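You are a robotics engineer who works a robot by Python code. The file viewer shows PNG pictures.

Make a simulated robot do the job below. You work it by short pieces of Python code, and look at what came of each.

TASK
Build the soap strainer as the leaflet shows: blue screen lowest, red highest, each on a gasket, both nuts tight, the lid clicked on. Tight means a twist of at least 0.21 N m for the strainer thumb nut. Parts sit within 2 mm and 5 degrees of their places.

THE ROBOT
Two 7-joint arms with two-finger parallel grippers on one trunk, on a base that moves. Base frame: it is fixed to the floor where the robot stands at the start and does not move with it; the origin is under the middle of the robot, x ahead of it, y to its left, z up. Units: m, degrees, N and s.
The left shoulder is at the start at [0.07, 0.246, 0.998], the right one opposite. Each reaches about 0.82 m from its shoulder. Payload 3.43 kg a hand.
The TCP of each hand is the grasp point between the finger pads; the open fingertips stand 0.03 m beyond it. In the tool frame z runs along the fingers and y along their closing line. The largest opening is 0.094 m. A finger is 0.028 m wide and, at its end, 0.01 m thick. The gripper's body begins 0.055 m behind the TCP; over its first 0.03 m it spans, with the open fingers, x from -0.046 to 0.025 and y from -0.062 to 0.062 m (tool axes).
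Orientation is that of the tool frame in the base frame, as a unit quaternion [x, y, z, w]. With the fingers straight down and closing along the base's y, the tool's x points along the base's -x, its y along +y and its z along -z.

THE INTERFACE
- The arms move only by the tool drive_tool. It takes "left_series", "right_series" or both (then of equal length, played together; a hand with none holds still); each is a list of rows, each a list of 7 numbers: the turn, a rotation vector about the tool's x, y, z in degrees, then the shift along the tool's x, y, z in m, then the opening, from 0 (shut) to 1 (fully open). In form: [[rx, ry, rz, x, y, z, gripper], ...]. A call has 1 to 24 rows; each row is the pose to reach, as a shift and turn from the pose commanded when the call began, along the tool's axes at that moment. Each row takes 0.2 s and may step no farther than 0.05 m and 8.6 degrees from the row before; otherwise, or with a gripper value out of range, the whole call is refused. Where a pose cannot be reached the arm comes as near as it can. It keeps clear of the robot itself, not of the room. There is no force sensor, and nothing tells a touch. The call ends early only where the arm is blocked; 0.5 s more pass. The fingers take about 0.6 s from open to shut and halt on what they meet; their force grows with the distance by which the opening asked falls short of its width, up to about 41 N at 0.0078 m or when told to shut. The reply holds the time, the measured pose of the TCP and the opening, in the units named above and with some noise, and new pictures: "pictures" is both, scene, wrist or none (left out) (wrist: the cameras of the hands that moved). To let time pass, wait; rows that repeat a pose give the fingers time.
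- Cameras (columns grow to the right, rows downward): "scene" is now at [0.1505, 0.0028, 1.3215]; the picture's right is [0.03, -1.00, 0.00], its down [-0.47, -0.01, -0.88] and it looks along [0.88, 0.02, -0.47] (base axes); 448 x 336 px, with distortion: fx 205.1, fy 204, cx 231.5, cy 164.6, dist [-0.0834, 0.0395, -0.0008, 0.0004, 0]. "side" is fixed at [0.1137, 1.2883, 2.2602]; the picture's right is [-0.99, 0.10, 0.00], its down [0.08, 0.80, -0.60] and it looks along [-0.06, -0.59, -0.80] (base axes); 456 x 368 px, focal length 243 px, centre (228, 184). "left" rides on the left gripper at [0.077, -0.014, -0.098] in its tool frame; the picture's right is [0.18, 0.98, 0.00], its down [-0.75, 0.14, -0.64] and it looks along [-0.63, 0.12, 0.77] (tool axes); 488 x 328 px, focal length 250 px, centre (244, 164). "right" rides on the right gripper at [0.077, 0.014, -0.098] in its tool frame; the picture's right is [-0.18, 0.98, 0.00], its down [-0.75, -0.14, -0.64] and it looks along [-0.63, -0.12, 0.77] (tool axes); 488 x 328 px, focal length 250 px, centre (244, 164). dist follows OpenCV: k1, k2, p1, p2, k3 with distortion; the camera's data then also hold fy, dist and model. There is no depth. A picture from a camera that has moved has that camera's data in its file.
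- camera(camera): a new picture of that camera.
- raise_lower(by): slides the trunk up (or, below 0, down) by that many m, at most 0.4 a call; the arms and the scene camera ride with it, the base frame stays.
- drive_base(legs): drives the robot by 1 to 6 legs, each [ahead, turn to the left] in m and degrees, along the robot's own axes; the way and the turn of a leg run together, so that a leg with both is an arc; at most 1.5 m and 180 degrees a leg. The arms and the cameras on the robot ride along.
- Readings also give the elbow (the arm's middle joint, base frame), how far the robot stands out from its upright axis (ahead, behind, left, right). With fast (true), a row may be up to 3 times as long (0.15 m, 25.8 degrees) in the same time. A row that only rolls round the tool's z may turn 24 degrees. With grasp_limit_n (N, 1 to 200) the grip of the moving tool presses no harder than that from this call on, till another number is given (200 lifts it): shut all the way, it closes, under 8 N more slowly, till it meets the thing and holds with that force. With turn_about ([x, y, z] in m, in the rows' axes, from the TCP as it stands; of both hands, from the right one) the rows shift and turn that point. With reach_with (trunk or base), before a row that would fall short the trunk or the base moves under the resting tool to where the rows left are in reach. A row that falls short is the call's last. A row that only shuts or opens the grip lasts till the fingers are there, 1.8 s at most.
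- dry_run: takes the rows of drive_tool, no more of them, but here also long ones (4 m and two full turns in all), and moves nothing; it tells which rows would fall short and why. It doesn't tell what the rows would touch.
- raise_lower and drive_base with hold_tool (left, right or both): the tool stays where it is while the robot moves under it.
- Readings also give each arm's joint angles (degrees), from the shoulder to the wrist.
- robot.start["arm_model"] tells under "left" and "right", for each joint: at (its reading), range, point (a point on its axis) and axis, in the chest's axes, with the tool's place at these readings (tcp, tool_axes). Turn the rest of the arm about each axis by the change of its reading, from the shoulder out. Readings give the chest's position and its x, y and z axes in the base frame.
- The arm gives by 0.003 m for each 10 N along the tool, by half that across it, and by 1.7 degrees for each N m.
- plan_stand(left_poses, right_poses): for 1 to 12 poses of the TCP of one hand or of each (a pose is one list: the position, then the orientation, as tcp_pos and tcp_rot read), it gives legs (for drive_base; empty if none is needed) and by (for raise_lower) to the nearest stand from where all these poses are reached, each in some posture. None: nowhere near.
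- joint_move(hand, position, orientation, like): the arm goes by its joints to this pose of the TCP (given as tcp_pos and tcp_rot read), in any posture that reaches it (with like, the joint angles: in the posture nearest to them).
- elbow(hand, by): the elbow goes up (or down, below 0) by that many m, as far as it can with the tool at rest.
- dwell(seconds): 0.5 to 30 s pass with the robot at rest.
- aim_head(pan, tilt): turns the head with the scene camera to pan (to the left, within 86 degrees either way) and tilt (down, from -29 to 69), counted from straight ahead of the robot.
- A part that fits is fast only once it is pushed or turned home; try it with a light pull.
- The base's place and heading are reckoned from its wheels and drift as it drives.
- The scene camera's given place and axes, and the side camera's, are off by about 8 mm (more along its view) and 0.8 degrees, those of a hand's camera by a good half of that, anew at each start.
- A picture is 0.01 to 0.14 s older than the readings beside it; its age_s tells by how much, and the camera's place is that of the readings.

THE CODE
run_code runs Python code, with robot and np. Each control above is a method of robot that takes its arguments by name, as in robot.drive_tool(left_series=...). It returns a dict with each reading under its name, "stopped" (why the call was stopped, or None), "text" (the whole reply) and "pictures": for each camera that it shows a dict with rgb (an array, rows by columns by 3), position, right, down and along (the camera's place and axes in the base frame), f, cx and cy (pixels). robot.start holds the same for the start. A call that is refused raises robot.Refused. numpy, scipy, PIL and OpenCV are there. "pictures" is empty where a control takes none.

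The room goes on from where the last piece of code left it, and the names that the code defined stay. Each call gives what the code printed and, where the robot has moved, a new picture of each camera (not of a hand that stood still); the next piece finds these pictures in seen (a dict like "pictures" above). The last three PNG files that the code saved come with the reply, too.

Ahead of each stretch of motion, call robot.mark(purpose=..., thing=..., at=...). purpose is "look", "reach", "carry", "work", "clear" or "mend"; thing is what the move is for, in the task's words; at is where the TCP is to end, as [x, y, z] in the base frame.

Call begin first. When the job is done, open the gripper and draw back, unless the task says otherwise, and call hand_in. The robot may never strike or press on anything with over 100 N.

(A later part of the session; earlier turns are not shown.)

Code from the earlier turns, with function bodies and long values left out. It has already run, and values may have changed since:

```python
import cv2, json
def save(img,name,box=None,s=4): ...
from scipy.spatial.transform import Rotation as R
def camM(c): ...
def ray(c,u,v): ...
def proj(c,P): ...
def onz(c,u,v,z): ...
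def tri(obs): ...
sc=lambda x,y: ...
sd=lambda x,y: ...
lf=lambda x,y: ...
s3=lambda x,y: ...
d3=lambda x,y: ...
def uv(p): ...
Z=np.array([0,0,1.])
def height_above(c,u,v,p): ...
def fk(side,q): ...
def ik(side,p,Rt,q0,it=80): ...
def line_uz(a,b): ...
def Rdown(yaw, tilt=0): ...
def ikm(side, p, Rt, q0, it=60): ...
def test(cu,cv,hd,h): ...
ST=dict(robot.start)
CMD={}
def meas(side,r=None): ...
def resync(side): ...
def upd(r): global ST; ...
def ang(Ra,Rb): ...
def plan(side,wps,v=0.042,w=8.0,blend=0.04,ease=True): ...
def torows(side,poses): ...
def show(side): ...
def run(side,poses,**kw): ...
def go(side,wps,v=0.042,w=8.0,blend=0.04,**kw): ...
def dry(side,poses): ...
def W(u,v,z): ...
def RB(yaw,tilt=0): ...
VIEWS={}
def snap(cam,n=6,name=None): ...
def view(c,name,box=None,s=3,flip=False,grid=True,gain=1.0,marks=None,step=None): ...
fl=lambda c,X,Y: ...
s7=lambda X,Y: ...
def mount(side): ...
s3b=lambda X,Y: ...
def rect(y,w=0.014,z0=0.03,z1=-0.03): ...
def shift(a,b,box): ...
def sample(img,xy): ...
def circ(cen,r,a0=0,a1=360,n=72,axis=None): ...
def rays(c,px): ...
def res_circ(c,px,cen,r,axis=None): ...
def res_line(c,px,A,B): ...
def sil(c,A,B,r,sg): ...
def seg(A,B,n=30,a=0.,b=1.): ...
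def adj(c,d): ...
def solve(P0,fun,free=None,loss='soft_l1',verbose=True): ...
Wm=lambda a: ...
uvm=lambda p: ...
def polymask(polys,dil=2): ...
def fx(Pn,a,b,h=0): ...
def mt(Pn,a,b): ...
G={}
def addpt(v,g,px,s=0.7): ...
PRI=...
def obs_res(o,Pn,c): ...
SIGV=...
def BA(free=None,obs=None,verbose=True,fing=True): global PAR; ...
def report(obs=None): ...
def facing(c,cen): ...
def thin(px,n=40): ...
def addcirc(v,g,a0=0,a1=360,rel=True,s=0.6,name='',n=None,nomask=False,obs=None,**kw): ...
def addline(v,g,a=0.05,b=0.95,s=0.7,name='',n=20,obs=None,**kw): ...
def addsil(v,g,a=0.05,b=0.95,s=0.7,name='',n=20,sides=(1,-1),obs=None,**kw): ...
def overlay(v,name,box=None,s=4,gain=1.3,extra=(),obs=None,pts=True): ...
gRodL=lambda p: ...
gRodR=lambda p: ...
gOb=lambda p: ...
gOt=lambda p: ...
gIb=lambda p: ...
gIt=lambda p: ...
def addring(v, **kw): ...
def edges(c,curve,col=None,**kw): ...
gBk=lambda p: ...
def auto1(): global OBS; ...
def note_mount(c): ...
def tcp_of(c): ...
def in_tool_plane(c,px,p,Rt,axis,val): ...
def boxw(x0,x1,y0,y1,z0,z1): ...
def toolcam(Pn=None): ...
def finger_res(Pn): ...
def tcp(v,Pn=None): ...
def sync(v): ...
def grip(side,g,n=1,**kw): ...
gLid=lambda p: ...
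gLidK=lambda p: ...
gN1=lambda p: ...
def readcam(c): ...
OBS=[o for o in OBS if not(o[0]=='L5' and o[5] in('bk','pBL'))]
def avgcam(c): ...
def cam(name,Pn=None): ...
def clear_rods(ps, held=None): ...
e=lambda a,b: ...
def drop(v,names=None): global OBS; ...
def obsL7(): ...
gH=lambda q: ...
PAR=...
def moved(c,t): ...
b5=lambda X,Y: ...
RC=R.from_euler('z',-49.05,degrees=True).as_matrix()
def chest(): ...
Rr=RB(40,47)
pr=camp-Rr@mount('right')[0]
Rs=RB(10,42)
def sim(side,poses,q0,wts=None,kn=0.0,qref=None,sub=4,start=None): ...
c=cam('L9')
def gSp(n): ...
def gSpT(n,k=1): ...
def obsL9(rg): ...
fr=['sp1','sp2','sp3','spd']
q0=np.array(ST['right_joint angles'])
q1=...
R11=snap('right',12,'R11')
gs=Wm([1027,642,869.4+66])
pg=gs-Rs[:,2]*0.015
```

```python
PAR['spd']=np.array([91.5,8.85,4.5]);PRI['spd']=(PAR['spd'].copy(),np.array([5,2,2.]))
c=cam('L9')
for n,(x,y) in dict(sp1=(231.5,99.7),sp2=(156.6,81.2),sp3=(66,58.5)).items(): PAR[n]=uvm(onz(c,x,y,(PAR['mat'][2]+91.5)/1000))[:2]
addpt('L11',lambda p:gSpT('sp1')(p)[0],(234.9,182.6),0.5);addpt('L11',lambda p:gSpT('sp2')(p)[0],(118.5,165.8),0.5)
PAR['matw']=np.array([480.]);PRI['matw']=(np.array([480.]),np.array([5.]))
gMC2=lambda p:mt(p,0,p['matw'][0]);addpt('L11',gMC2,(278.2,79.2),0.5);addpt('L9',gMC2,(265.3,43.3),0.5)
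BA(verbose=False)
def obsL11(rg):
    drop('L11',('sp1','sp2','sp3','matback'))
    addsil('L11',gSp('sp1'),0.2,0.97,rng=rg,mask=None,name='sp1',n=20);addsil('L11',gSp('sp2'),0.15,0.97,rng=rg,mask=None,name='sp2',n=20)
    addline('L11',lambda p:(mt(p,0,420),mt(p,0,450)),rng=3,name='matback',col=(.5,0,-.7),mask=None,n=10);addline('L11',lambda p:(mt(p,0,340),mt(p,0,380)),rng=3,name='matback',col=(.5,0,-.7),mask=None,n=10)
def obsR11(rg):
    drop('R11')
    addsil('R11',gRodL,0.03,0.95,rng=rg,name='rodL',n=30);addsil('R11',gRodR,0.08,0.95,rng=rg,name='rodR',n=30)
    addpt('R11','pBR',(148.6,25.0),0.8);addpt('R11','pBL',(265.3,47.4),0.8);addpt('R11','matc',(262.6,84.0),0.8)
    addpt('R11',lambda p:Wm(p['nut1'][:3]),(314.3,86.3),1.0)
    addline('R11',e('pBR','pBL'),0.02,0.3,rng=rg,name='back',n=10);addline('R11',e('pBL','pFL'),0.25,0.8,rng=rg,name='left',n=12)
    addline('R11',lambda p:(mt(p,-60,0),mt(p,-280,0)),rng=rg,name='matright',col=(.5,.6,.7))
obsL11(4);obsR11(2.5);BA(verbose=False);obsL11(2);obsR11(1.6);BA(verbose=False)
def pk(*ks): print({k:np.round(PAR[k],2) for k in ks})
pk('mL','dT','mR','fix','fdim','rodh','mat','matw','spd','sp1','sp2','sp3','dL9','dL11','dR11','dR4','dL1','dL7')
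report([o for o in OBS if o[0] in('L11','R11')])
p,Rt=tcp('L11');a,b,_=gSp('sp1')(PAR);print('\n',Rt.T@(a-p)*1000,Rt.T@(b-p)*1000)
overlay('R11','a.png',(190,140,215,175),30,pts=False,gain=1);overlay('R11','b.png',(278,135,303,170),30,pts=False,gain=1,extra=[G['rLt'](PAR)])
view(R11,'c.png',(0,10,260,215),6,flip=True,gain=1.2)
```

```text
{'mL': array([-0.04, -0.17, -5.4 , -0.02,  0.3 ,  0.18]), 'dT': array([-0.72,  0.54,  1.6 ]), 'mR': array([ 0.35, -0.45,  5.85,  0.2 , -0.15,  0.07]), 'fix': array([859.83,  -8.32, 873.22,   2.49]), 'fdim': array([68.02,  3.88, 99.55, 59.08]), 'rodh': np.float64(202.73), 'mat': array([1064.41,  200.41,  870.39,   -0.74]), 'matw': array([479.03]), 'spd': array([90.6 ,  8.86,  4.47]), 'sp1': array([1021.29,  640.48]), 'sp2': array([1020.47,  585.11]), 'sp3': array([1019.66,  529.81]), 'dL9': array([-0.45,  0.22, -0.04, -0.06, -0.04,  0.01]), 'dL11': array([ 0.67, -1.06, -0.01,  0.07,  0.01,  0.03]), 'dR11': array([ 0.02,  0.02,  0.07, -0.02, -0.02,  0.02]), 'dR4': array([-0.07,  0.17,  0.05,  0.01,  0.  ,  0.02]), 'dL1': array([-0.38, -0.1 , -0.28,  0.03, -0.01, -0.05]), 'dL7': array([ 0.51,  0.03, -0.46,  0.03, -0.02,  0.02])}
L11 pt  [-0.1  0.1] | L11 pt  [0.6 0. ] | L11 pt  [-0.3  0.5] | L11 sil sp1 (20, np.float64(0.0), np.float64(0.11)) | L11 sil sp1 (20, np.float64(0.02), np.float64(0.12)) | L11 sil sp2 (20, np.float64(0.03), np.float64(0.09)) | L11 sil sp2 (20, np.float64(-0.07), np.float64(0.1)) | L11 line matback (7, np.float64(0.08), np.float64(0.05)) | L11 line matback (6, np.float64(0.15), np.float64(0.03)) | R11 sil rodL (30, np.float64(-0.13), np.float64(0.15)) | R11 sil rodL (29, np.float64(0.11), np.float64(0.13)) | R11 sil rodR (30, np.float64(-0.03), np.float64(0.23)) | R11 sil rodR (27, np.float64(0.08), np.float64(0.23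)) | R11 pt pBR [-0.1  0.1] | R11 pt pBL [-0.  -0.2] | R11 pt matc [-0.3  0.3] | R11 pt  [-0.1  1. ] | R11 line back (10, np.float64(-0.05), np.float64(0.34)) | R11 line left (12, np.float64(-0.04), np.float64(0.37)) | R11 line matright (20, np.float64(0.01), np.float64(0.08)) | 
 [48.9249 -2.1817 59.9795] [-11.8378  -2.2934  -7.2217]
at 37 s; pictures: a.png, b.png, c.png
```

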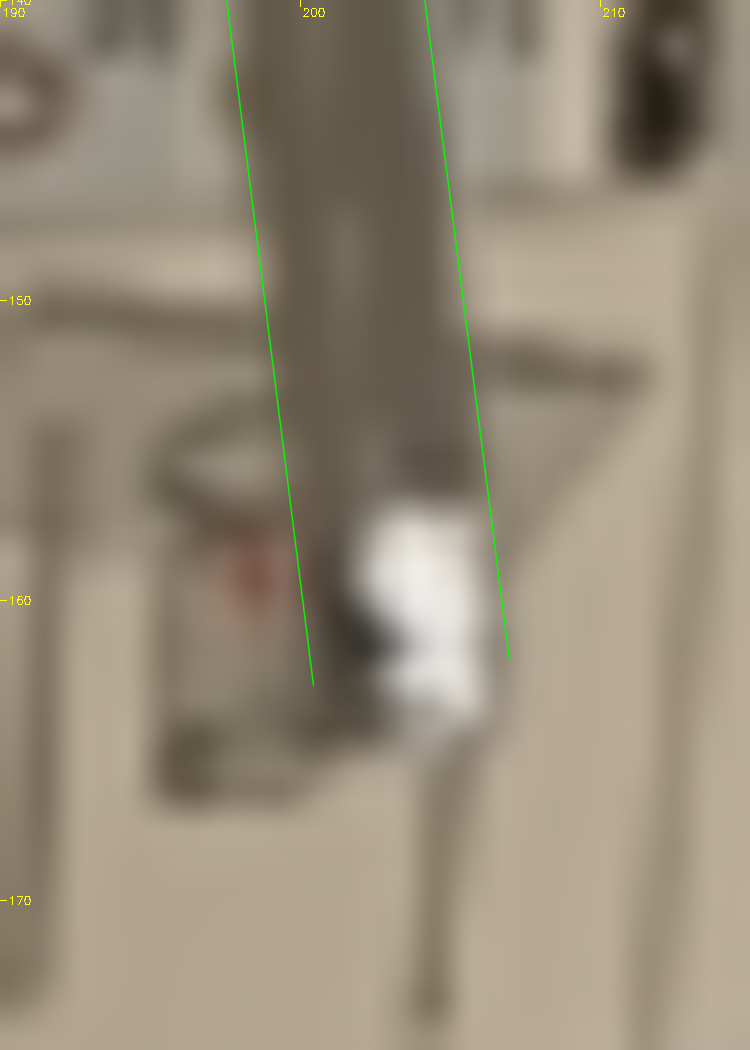

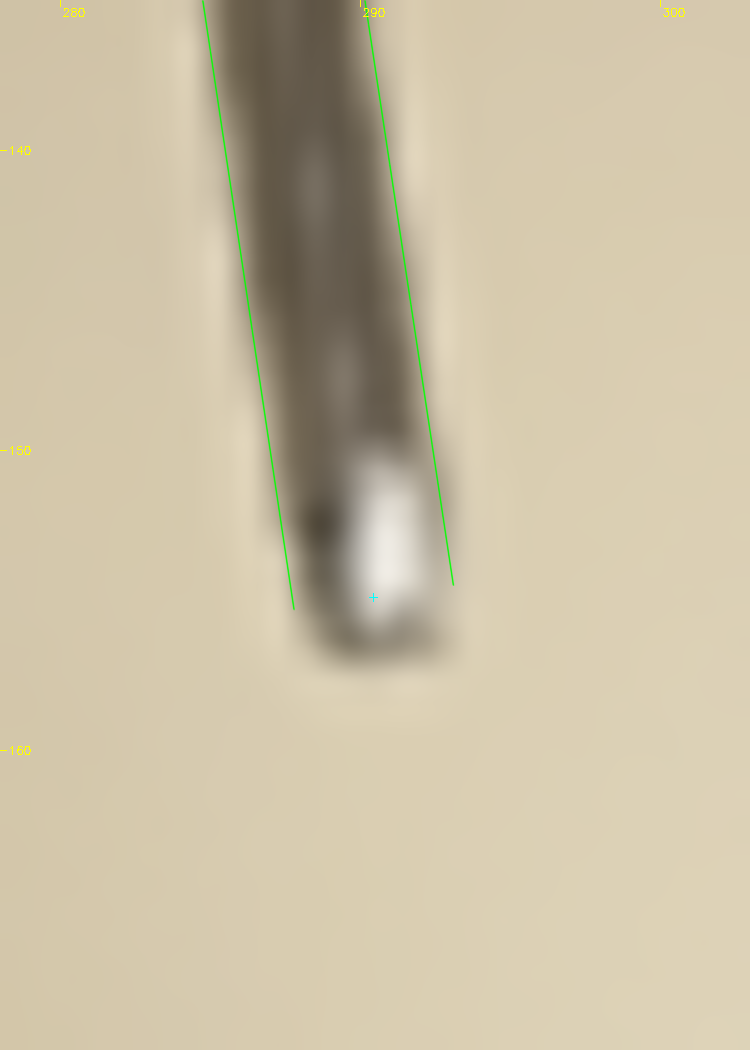

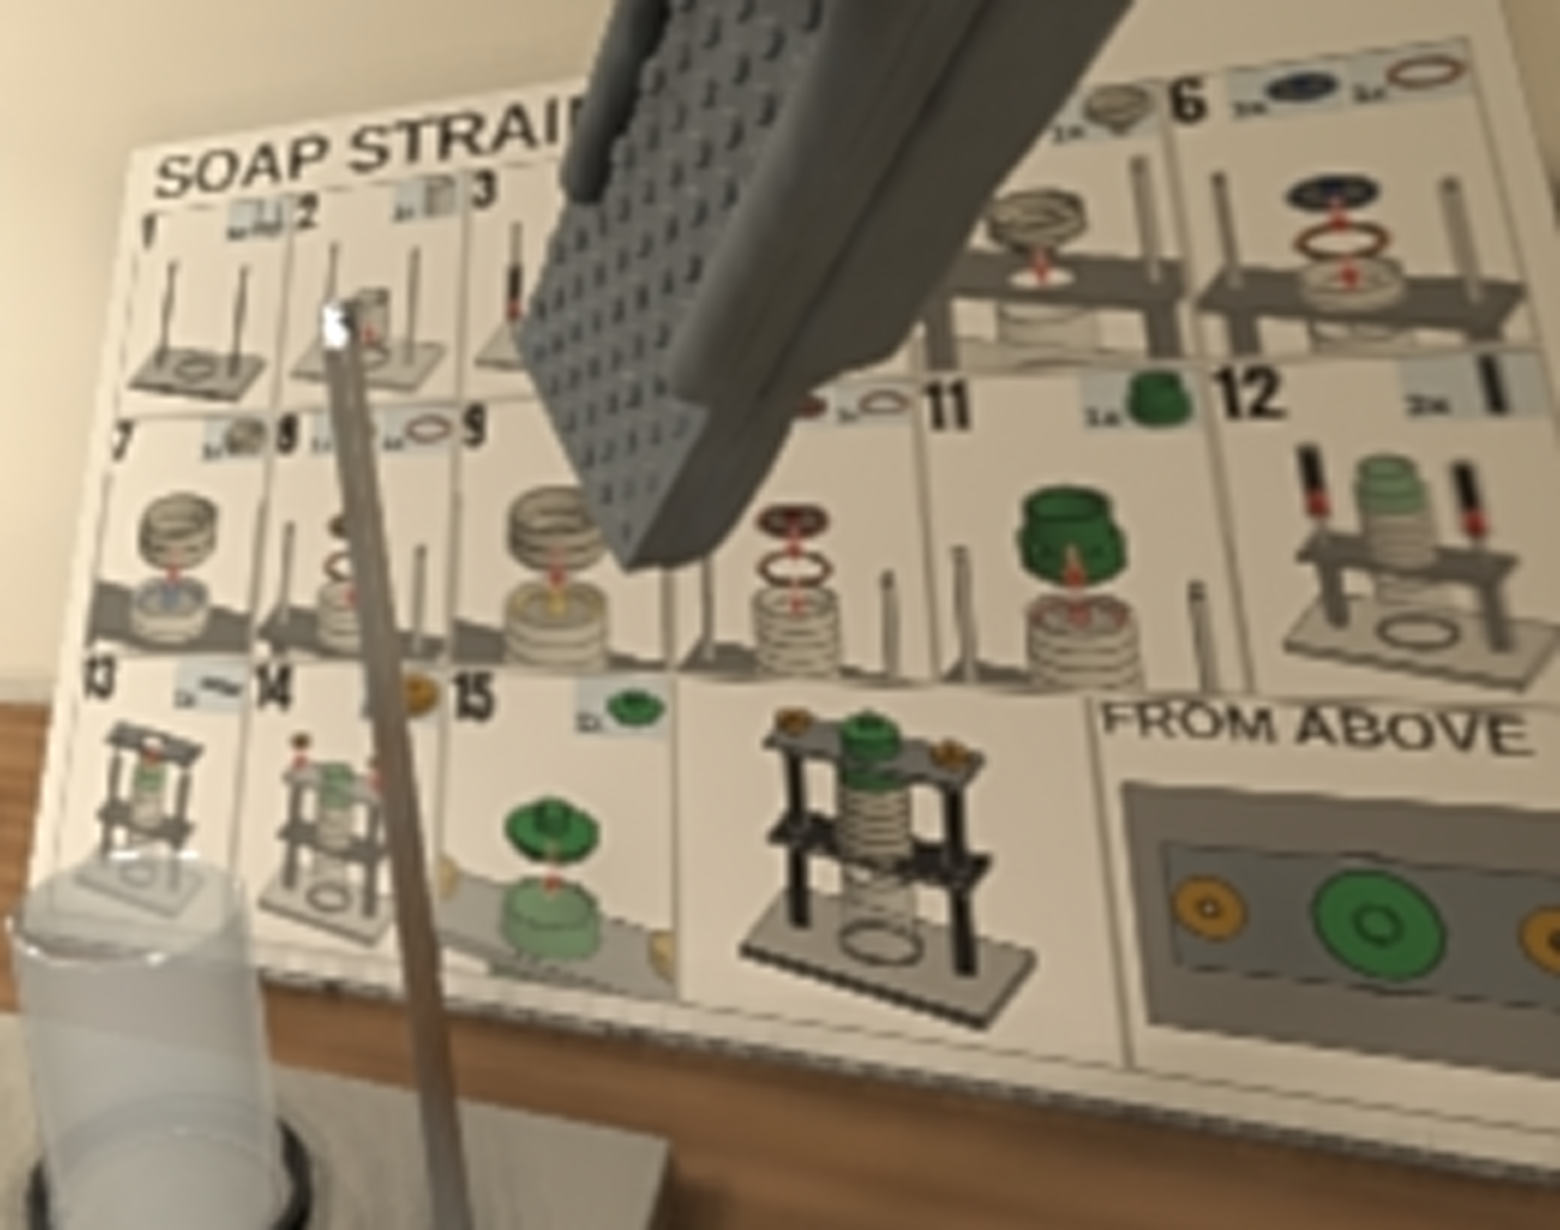

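```python
PAR['rodh']=205.5
OBS=[o for o in OBS if o[5] not in('rLt','rRt')]
addpt('R11','rLt',(290.8,156.9),0.4);addpt('R11','rRt',(204.0,165.0),0.5)
sync('L11')
gs=Wm([*PAR['sp1'],PAR['mat'][2]+65]);pg=gs-Rs[:,2]*0.0165
print(uvm(pg-CMD['left'][0]))
ps=plan('left',[(pg,Rs,0.3)],v=0.005)+[(pg,Rs,0.0)]
run('left',ps,grasp_limit_n=20)
L12=snap('left',8,'L12')
view(L12,'a.png',(150,0,350,220),5,gain=1.8)
```

```text
L11 tcp [1017.   642.   947.7] -cmd [-0.1  1.8  1.1] [-0.09 -0.11  0.21] -read [-1.7  0.2 -1.2]
[-6.5944 -3.4601 -0.0379]
left t 38.8 uvz [1.0116 0.6371 0.9479] err mm [ 1.2 -1.5  0.3] rot err [-0.13 -0.17  0.25] open 0.0206 q [149.0, 129.6, 46.5, 80.6, -113.9, -58.4, 24.0] chest z 1.2484
at 39 s; pictures: scene, left, side, a.png
```

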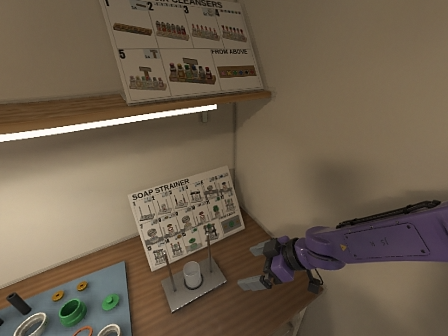

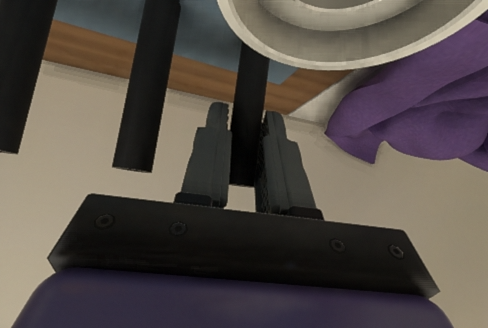

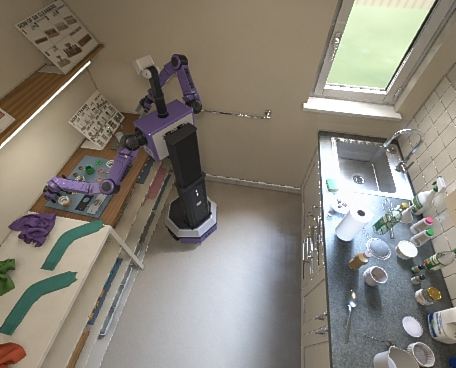

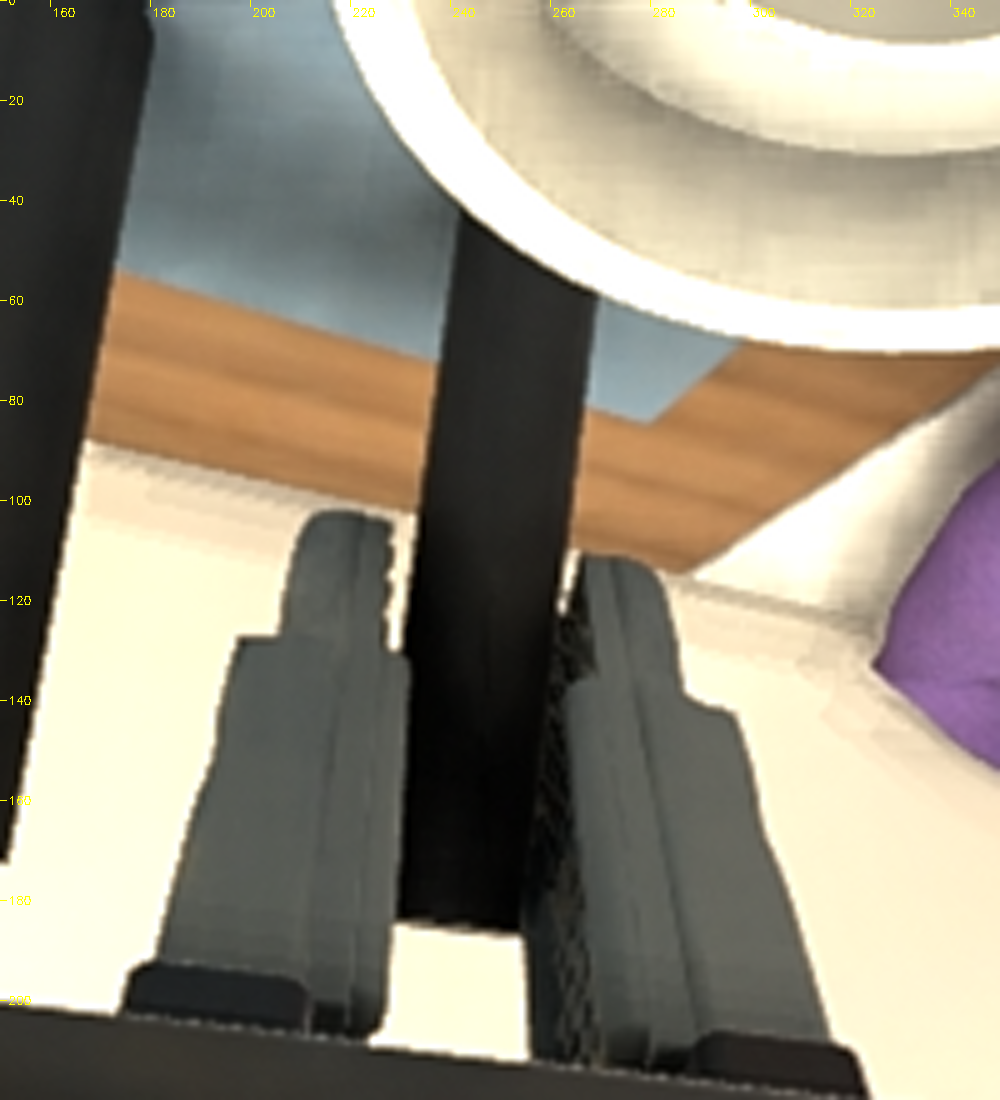

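```python
BA(verbose=False);pk('fix','rodh','mL','dT')
p0=CMD['left'][0];hb=Rs.T@(Wm([*PAR['sp1'],PAR['mat'][2]])-p0);print('bottom in hand',hb*1000)
Rp=RB(-25,42);hov=G['rRt'](PAR)+Z*0.007-Rp@hb
def check(side,ps,held=None):
    o=sim(side,ps,ST[side+'_joint angles']);el=np.array([uvm(chest()+RC@fk(side,q)[2][3]) for q in o])
    print('elbow low',el[el[:,2].argmin()].round(0),'elbow end',el[-1].round(0),'q end',o[-1].round(0),'rods',clear_rods(ps,held));dry(side,ps)
ps=plan('left',[(p0+Z*0.13,Rs,None,0.03),(W(.93,.30,1.17),RB(-8,42)),(hov+Z*0.022,Rp),(hov,Rp,None,0.015)],blend=[0.05,0.1,0.012],v=0.048)
check('left',ps,10);print(uvm(hov))
```

```text
{'fix': array([859.85,  -8.35, 873.19,   2.49]), 'rodh': np.float64(205.72), 'mL': array([-0.05, -0.19, -5.38, -0.03,  0.3 ,  0.17]), 'dT': array([-0.72,  0.55,  1.58])}
bottom in hand [43.4797  0.0025 64.8274]
elbow low [ 553.  570. 1098.] elbow end [ 744.  308. 1384.] q end [123.  29.  62. 104. -86. -77. 109.] rods (np.float64(49.6), 21, 'R', 6)
22 rows; every row is in reach
[ 852.7758  -71.6287 1163.178 ]
at 39 s; pictures: scene, side
```

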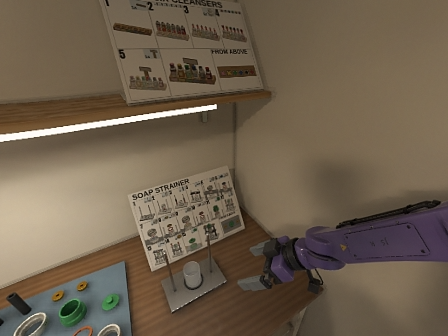

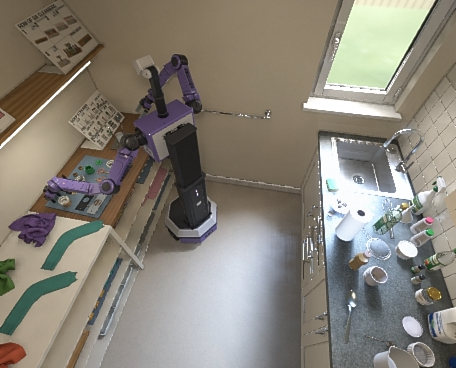

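```python
Rp=RB(-28,42);hov=G['rRt'](PAR)+Z*0.007-Rp@hb
ps=plan('left',[(p0+Z*0.13,Rs,None,0.03),(W(.93,.30,1.17),RB(-8,42)),(hov+Z*0.022,Rp),(hov,Rp,None,0.015)],blend=[0.05,0.1,0.012],v=0.048)
robot.mark(purpose='carry',thing='spacer',at=(G['rRb'](PAR)-Rp@hb).tolist())
run('left',ps)
L13=snap('left',10,'L13');R13=snap('right',10,'R13')
p,Rt=tcp('L13');ex=[seg(*gRodR(PAR)[:2],a=0.8),circ(p+Rt@hb,.009),circ(p+Rt@hb+Z*.0906,.009)]
overlay('L13','a.png',(170,0,320,200),6,gain=1.8,extra=ex)
overlay('R13','b.png',(160,120,320,240),7,gain=1.4,extra=ex)
```

```text
left t 43.8 uvz [ 0.8544 -0.0741  1.1655] err mm [ 1.3 -3.   2.3] rot err [-0.1  -0.02 -0.1 ] open 0.0206 q [124.0, 29.8, 61.3, 104.4, -86.4, -74.2, 104.4] chest z 1.2479
at 44 s; pictures: scene, left, side, a.png, b.png
```

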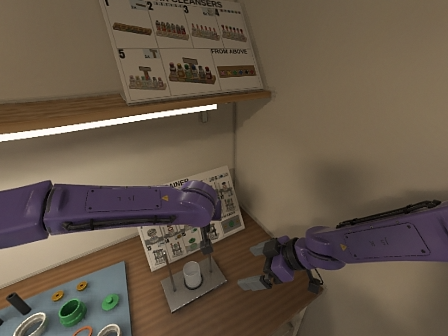

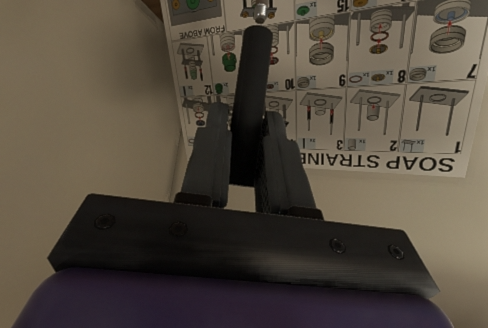

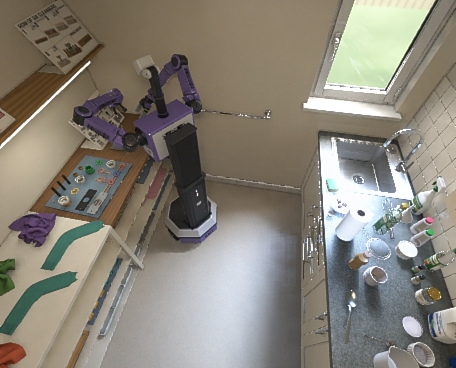

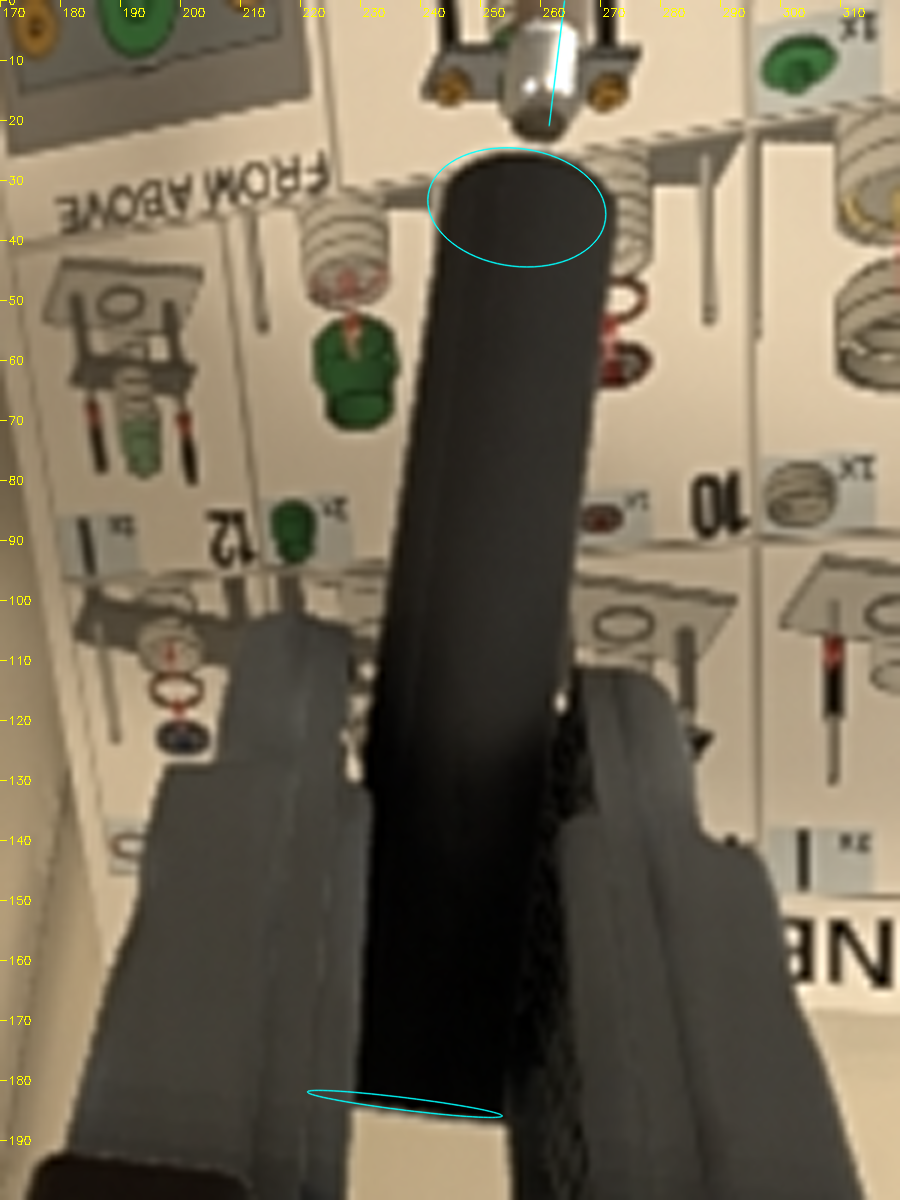

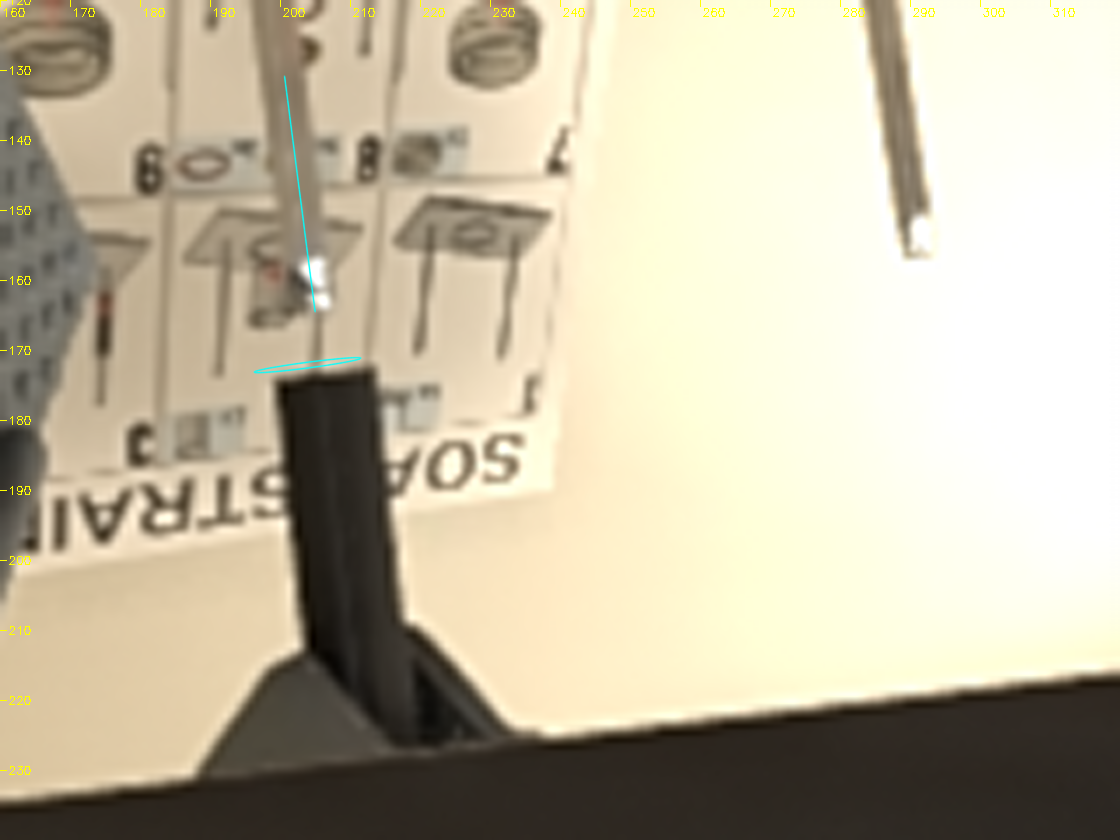

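```python
RREF='R11'
def fitR(name,verbose=False):
    """right camera stands still: start from the calibrated pose, refine by static patches"""
    c=VIEWS[name];ref=cam(RREF);base=adj(ref,-PAR['mR'])
    c['_ac']=dict(c,**{k:base[k] for k in('position','right','down','along')})
    A=VIEWS[RREF]['rgb'].mean(2).astype(np.float32);B=c['rgb'].mean(2).astype(np.float32);P3=[];px=[]
    for (x,y,dist) in [(40,70,.52),(100,65,.5),(110,110,.53),(40,125,.55),(25,175,.56),(75,125,.54),(168,72,.5),(168,118,.54),(232,120,.58),(225,180,.6),(185,190,.58),(150,20,.42),(265,80,.66),(300,50,.5),(310,8,.38)]:
        h=13;y0=max(0,y-h);a=A[y0:y+h,x-h:x+h];b=B[y0:y+h,x-h:x+h];w=np.eye(2,3,dtype=np.float32)
        try: cc,w=cv2.findTransformECC(a,b,w,cv2.MOTION_TRANSLATION,(3,60,1e-5),None,1)
        except cv2.error: continue
        if cc>0.93:
            o,d=ray(ref,x,y);P3.append(o+d*dist);px.append([x+w[0,2],y+w[1,2]])
    P3=np.array(P3);px=np.array(px);k='d'+name;PAR[k]=np.zeros(6)
    q=solve({k:np.zeros(6)},lambda q:[(proj(cam(name,{**PAR,**q}),P3)-px)/0.1,q[k]/np.array([.4,.4,.4,.15,.15,.15])],verbose=False);PAR[k]=q[k]
    if verbose: print(name,len(px),PAR[k].round(2),np.abs(proj(cam(name),P3)-px).mean().round(2))
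fitR('R13',True)
def local(obs,free,pri={},vs=(),verbose=True):
    global PAR
    for v in vs: PAR.setdefault('d'+v,np.zeros(6))
    def fun(q):
        cs={v:cam(v,q) for v in {o[0] for o in obs}}
        return [obs_res(o,q,cs[o[0]]) for o in obs]+[q['d'+v]/SIGV['left'] for v in vs]+[(q[k]-np.array(m))/np.array(s) for k,(m,s) in pri.items()]
    PAR=solve(PAR,fun,free=list(free)+['d'+v for v in vs],verbose=verbose)
axH=lambda q:Wm([q['ht'][0],q['ht'][1],1000])/np.linalg.norm(Wm([q['ht'][0],q['ht'][1],1000]))
gHS=lambda q:(Wm(q['h']),Wm(q['h'])+axH(q)*0.0906,q['hr'][0]/1000)
gHSb=lambda q:(Wm(q['h']),q['hr'][0]/1000,axH(q))
def fit_spacer(L,Rv,rod,hb,bR=0.45,bL=0.55):
    p,Rt=tcp(L);PAR['h']=uvm(p+Rt@hb);h0=PAR['h'].copy();PAR['ht']=np.zeros(2);PAR['hr']=np.array([8.85]);gRod={'R':gRodR,'L':gRodL}[rod]
    for rg in (5,3,1.8):
        t=[]
        addsil(L,gHS,0.02,bL,rng=rg,mask=None,obs=t,name='sp',n=24);addcirc(L,gHSb,-70,70,rng=rg,col=(.6,.6,.6),mask=None,obs=t,name='spb',n=14)
        addsil(Rv,gHS,0.03,bR,rng=rg,obs=t,name='sp',n=20)
        cR=cam(Rv);sA,sB=sil(cR,*gHS(PAR),1)[0],sil(cR,*gHS(PAR),-1)[0]
        gl=lambda q:(sil(cR,*gHS(q),1)[0],sil(cR,*gHS(q),-1)[0])
        addline(Rv,gl,0.15,0.85,rng=rg,obs=t,name='end',n=8,s=1.5)
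        t+=EXTRA
        local(t,['h','ht','hr'],{'h':(h0,[4,4,4]),'ht':([0,0],[30,30])},vs=[L],verbose=(rg<2))
    report(t);tip=uvm(gRod(PAR)[1]);print('\nbottom - tip',(PAR['h']-tip).round(2),'top - rod',(uvm(gHS(PAR)[1])-tip).round(2))
    p,Rt=tcp(L);print('in hand',Rt.T@(Wm(PAR['h'])-p)*1000);return t
view(L13,'a.png',(240,0,285,45),22,gain=1.8,marks=[(proj(cam('L13'),circ(G['rRt'](PAR)-Z*h,r)),(0,255,255)) for h,r in[(0,.0025),(.008,.004)]])
```

```text
R13 10 [-0.25 -0.08 -0.31 -0.01 -0.1   0.15] 0.05
at 44 s; pictures: a.png
```

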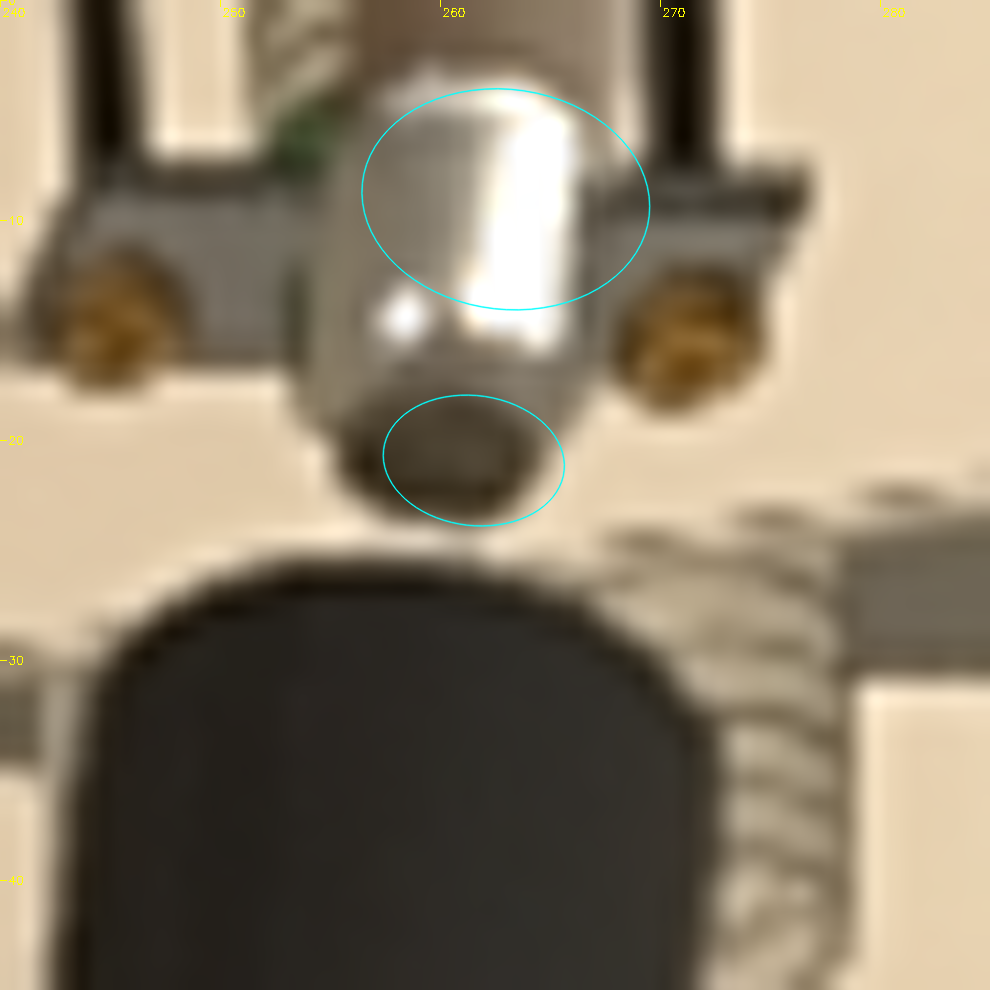

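```python
EXTRA=[('L13','pt',G['rRt'],np.array([260.0,20.7]),0.2,'tip')]
t=fit_spacer('L13','R13','R',hb)
overlay('L13','a.png',(220,0,290,120),8,gain=1.8,obs=t);overlay('R13','b.png',(180,140,240,220),12,obs=t,extra=[seg(*sil(cam('R13'),*gRodR(PAR),s_),a=0.7) for s_ in(1,-1)])
```

```text
n 121 rms 0.49 med 0.21
  h [ 862.06  -76.   1089.22] +- [0.37 0.17 0.26]
  hr [8.77] +- [0.07]
  ht [ 10.38 -12.42] +- [13.42  6.11]
  dL13 [ 0.8   0.04  0.18 -0.01  0.03  0.02] +- [0.31 0.36 0.52 0.08 0.1  0.09]
L13 sil sp (24, np.float64(0.07), np.float64(0.11)) | L13 sil sp (23, np.float64(-0.16), np.float64(0.64)) | L13 circ spb (14, np.float64(0.01), np.float64(0.11)) | R13 sil sp (20, np.float64(-0.15), np.float64(0.18)) | R13 sil sp (19, np.float64(0.15), np.float64(0.14)) | R13 line end (8, np.float64(-0.2), np.float64(0.11)) | L13 pt tip [0. 0.] | 
bottom - tip [-0.75  0.31 10.31] top - rod [  0.19  -0.82 100.9 ]
in hand [44.179   1.0594 62.2065]
at 44 s; pictures: a.png, b.png
```

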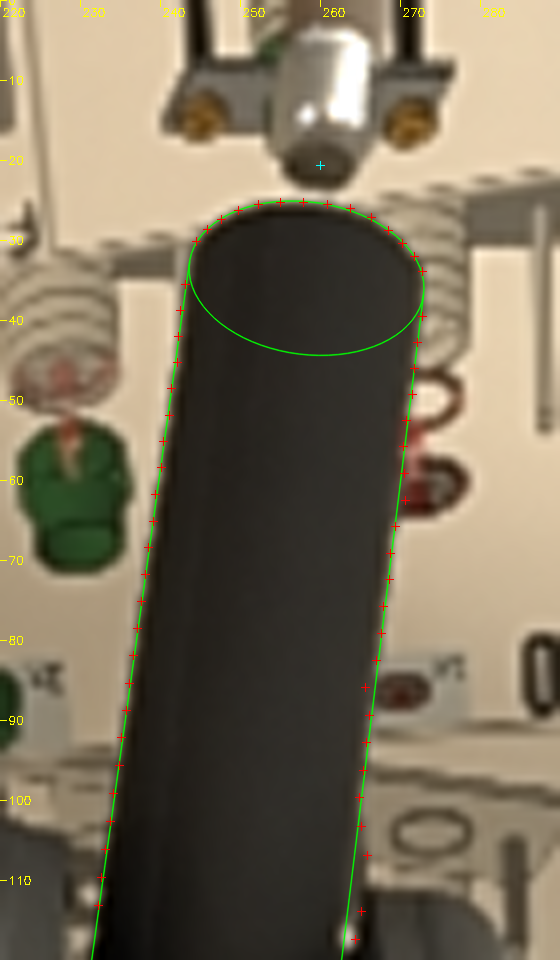

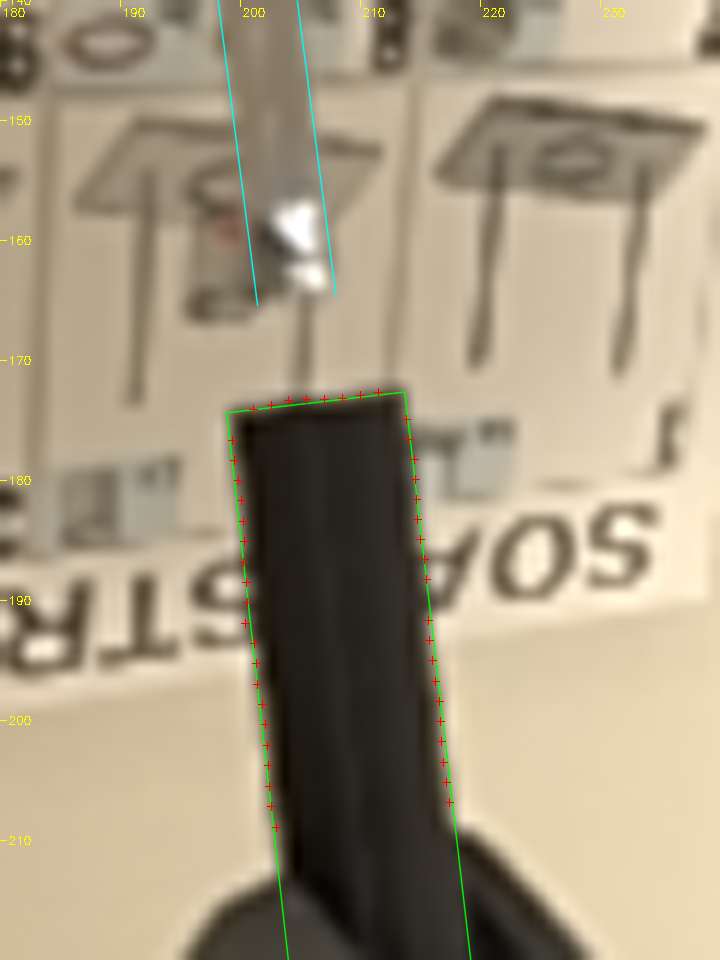

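```python
sync('L13');p0=CMD['left'][0];hb=CMD['left'][1].T@(Wm(PAR['h'])-p0)
d=Wm([0.6,-0.1,0])
go('left',[(p0+d-Z*0.005,Rp,None,0.005),(p0+d-Z*0.016,Rp,None,0.004),(p0+d-Z*0.036,Rp,None,0.008)],blend=0)
L14=snap('left',6,'L14');R14=snap('right',8,'R14');fitR('R14',True)
p,Rt=tcp('L14');ex=[seg(*gRodR(PAR)[:2],a=0.6),circ(p+Rt@hb,.009)]
overlay('L14','a.png',(170,0,320,200),4,gain=1.8,extra=ex)
overlay('R14','b.png',(160,100,320,240),6,gain=1.4,extra=ex)
```

```text
L13 tcp [ 853.7  -72.7 1165. ] -cmd [ 0.7 -1.6  1.8] [-0.05 -0.06 -0.13] -read [-0.7  1.3 -0.5]
left t 46.4 uvz [ 0.8549 -0.0735  1.1266] err mm [ 0.6 -0.6 -2.4] rot err [-0.1  -0.02 -0.1 ] open 0.0206 q [120.7, 29.2, 59.1, 105.2, -92.3, -71.8, 107.8] chest z 1.2477
R14 10 [-0.2  -0.   -0.14  0.01 -0.08  0.13] 0.05
at 46 s; pictures: scene, left, side, a.png, b.png
```

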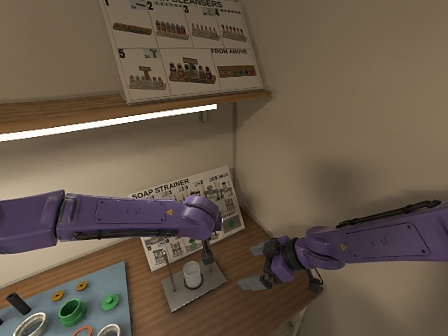

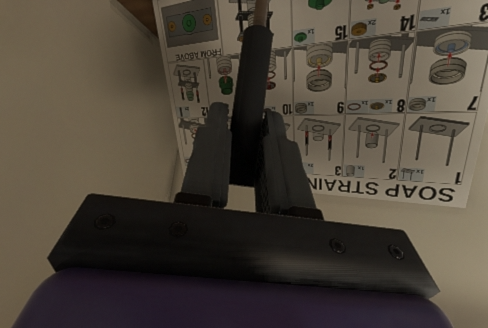

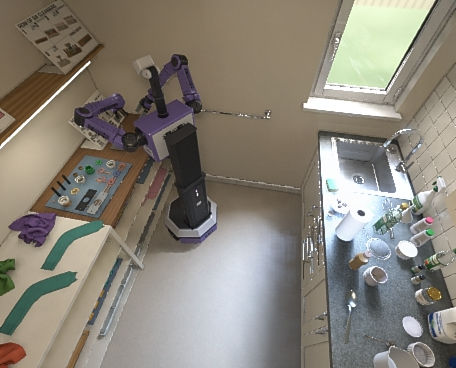

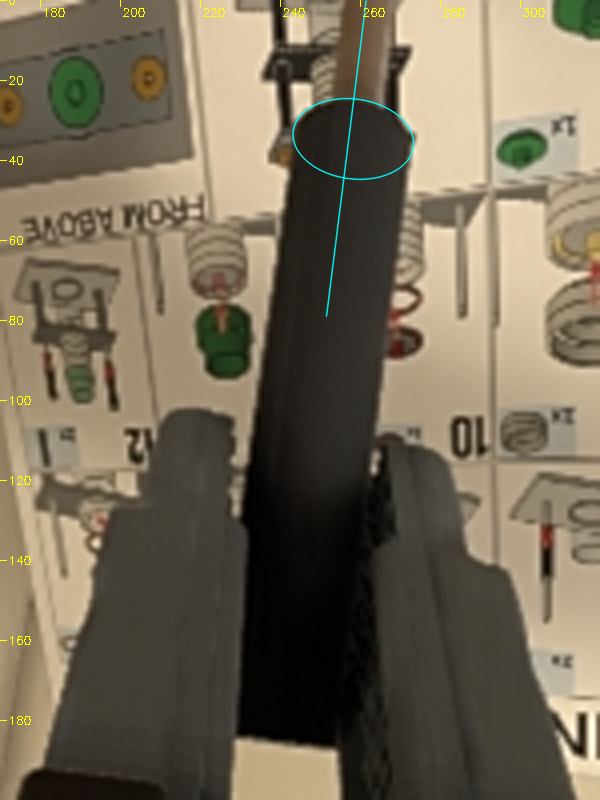

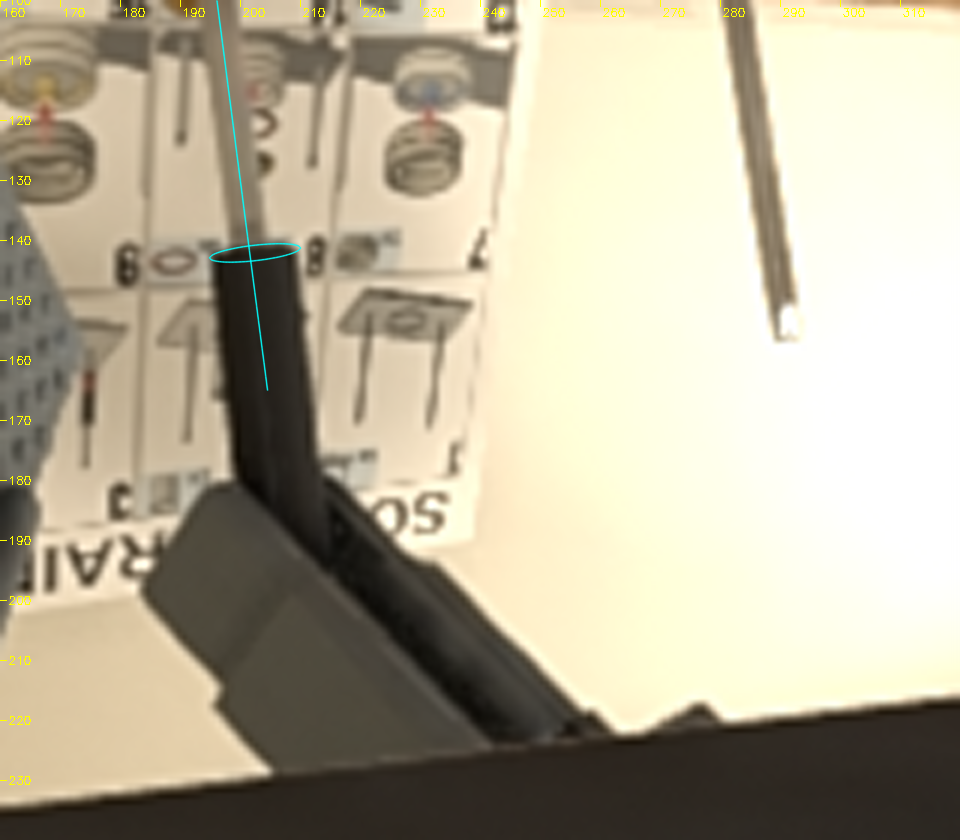

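```python
EXTRA=[]
addsil('L14',gRodR,0.72,0.80,rng=2.5,mask=None,obs=EXTRA,n=8,name='rod')
t=fit_spacer('L14','R14','R',hb,bR=0.4)
sync('L14');p0=CMD['left'][0]
top=uvm(gHS(PAR)[1])-uvm(G['rRt'](PAR))
dz=PAR['h'][2]-PAR['fix'][2];d=Wm([-top[0]*0.5,-top[1]*0.5,0]);print(dz,uvm(d))
ps=plan('left',[(p0+d-Z*0.04,Rp,None,0.02),(p0+d-Z*(dz/1000-0.012),Rp,None,0.022),(p0+d-Z*(dz/1000),Rp,None,0.007)],blend=0)
check('left',ps,10)
```

```text
n 126 rms 0.45 med 0.21
  h [ 862.04  -76.02 1050.49] +- [0.41 0.18 0.58]
  hr [8.75] +- [0.07]
  ht [  8.   -12.66] +- [14.47  6.55]
  dL14 [-0.5  -0.55 -0.01  0.03 -0.03 -0.02] +- [0.33 0.59 0.52 0.09 0.09 0.09]
L14 sil sp (24, np.float64(0.05), np.float64(0.14)) | L14 sil sp (22, np.float64(-0.09), np.float64(0.47)) | L14 circ spb (13, np.float64(-0.01), np.float64(0.28)) | R14 sil sp (20, np.float64(-0.1), np.float64(0.16)) | R14 sil sp (20, np.float64(0.09), np.float64(0.14)) | R14 line end (8, np.float64(-0.42), np.float64(0.21)) | L14 sil rod (3, np.float64(0.32), np.float64(0.16)) | L14 sil rod (5, np.float64(-0.45), np.float64(0.48)) | 
bottom - tip [ -0.77   0.28 -28.41] top - rod [-0.05 -0.86 62.18]
in hand [44.2153  1.0719 62.4982]
L14 tcp [ 853.7  -72.6 1126.5] -cmd [-0.6  0.3 -2.5] [-0.09  0.08 -0.17] -read [-1.2  0.9 -0.1]
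177.30563990164273 [0.0234 0.4318 0.    ]
elbow low [ 768.  262. 1281.] elbow end [ 768.  262. 1281.] q end [ 101.   23.   51.   98. -119.  -64.  123.] rods (np.float64(5.3), 1, 'R', 5)
11 rows; every row is in reach
at 46 s; pictures: scene, side
```

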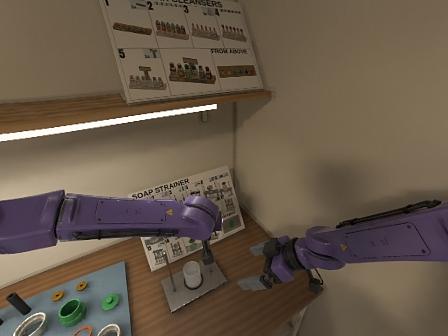

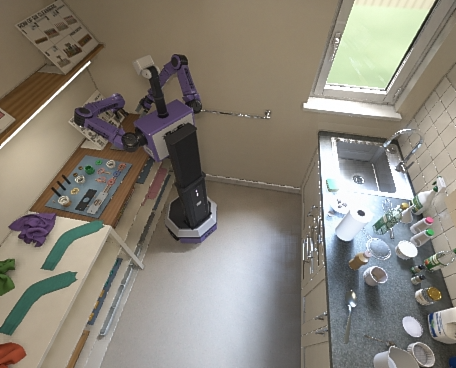

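```python
run('left',ps)
L15=snap('left',6,'L15');R15=snap('right',8,'R15');fitR('R15',True)
p,Rt=tcp('L15');print(uvm(p+Rt@hb));ex=[seg(*gRodR(PAR)[:2],a=0.),circ(G['rRb'](PAR),.009),circ(G['rRb'](PAR)+Z*.0906,.009)]
overlay('L15','a.png',(130,0,420,220),4,gain=1.8,extra=ex)
overlay('R15','b.png',(130,0,340,200),5,gain=1.4,extra=ex)
```

```text
left t 49.0 uvz [ 0.8537 -0.0735  0.9512] err mm [-0.1 -1.3  2. ] rot err [-0.04 -0.11  0.32] open 0.0202 q [101.3, 22.4, 51.0, 98.3, -118.0, -63.9, 123.2] chest z 1.2471
R15 5 [-0.24 -0.09  0.01 -0.   -0.11  0.11] 0.03
[861.9233 -75.5255 874.7645]
at 49 s; pictures: scene, left, side, a.png, b.png
```

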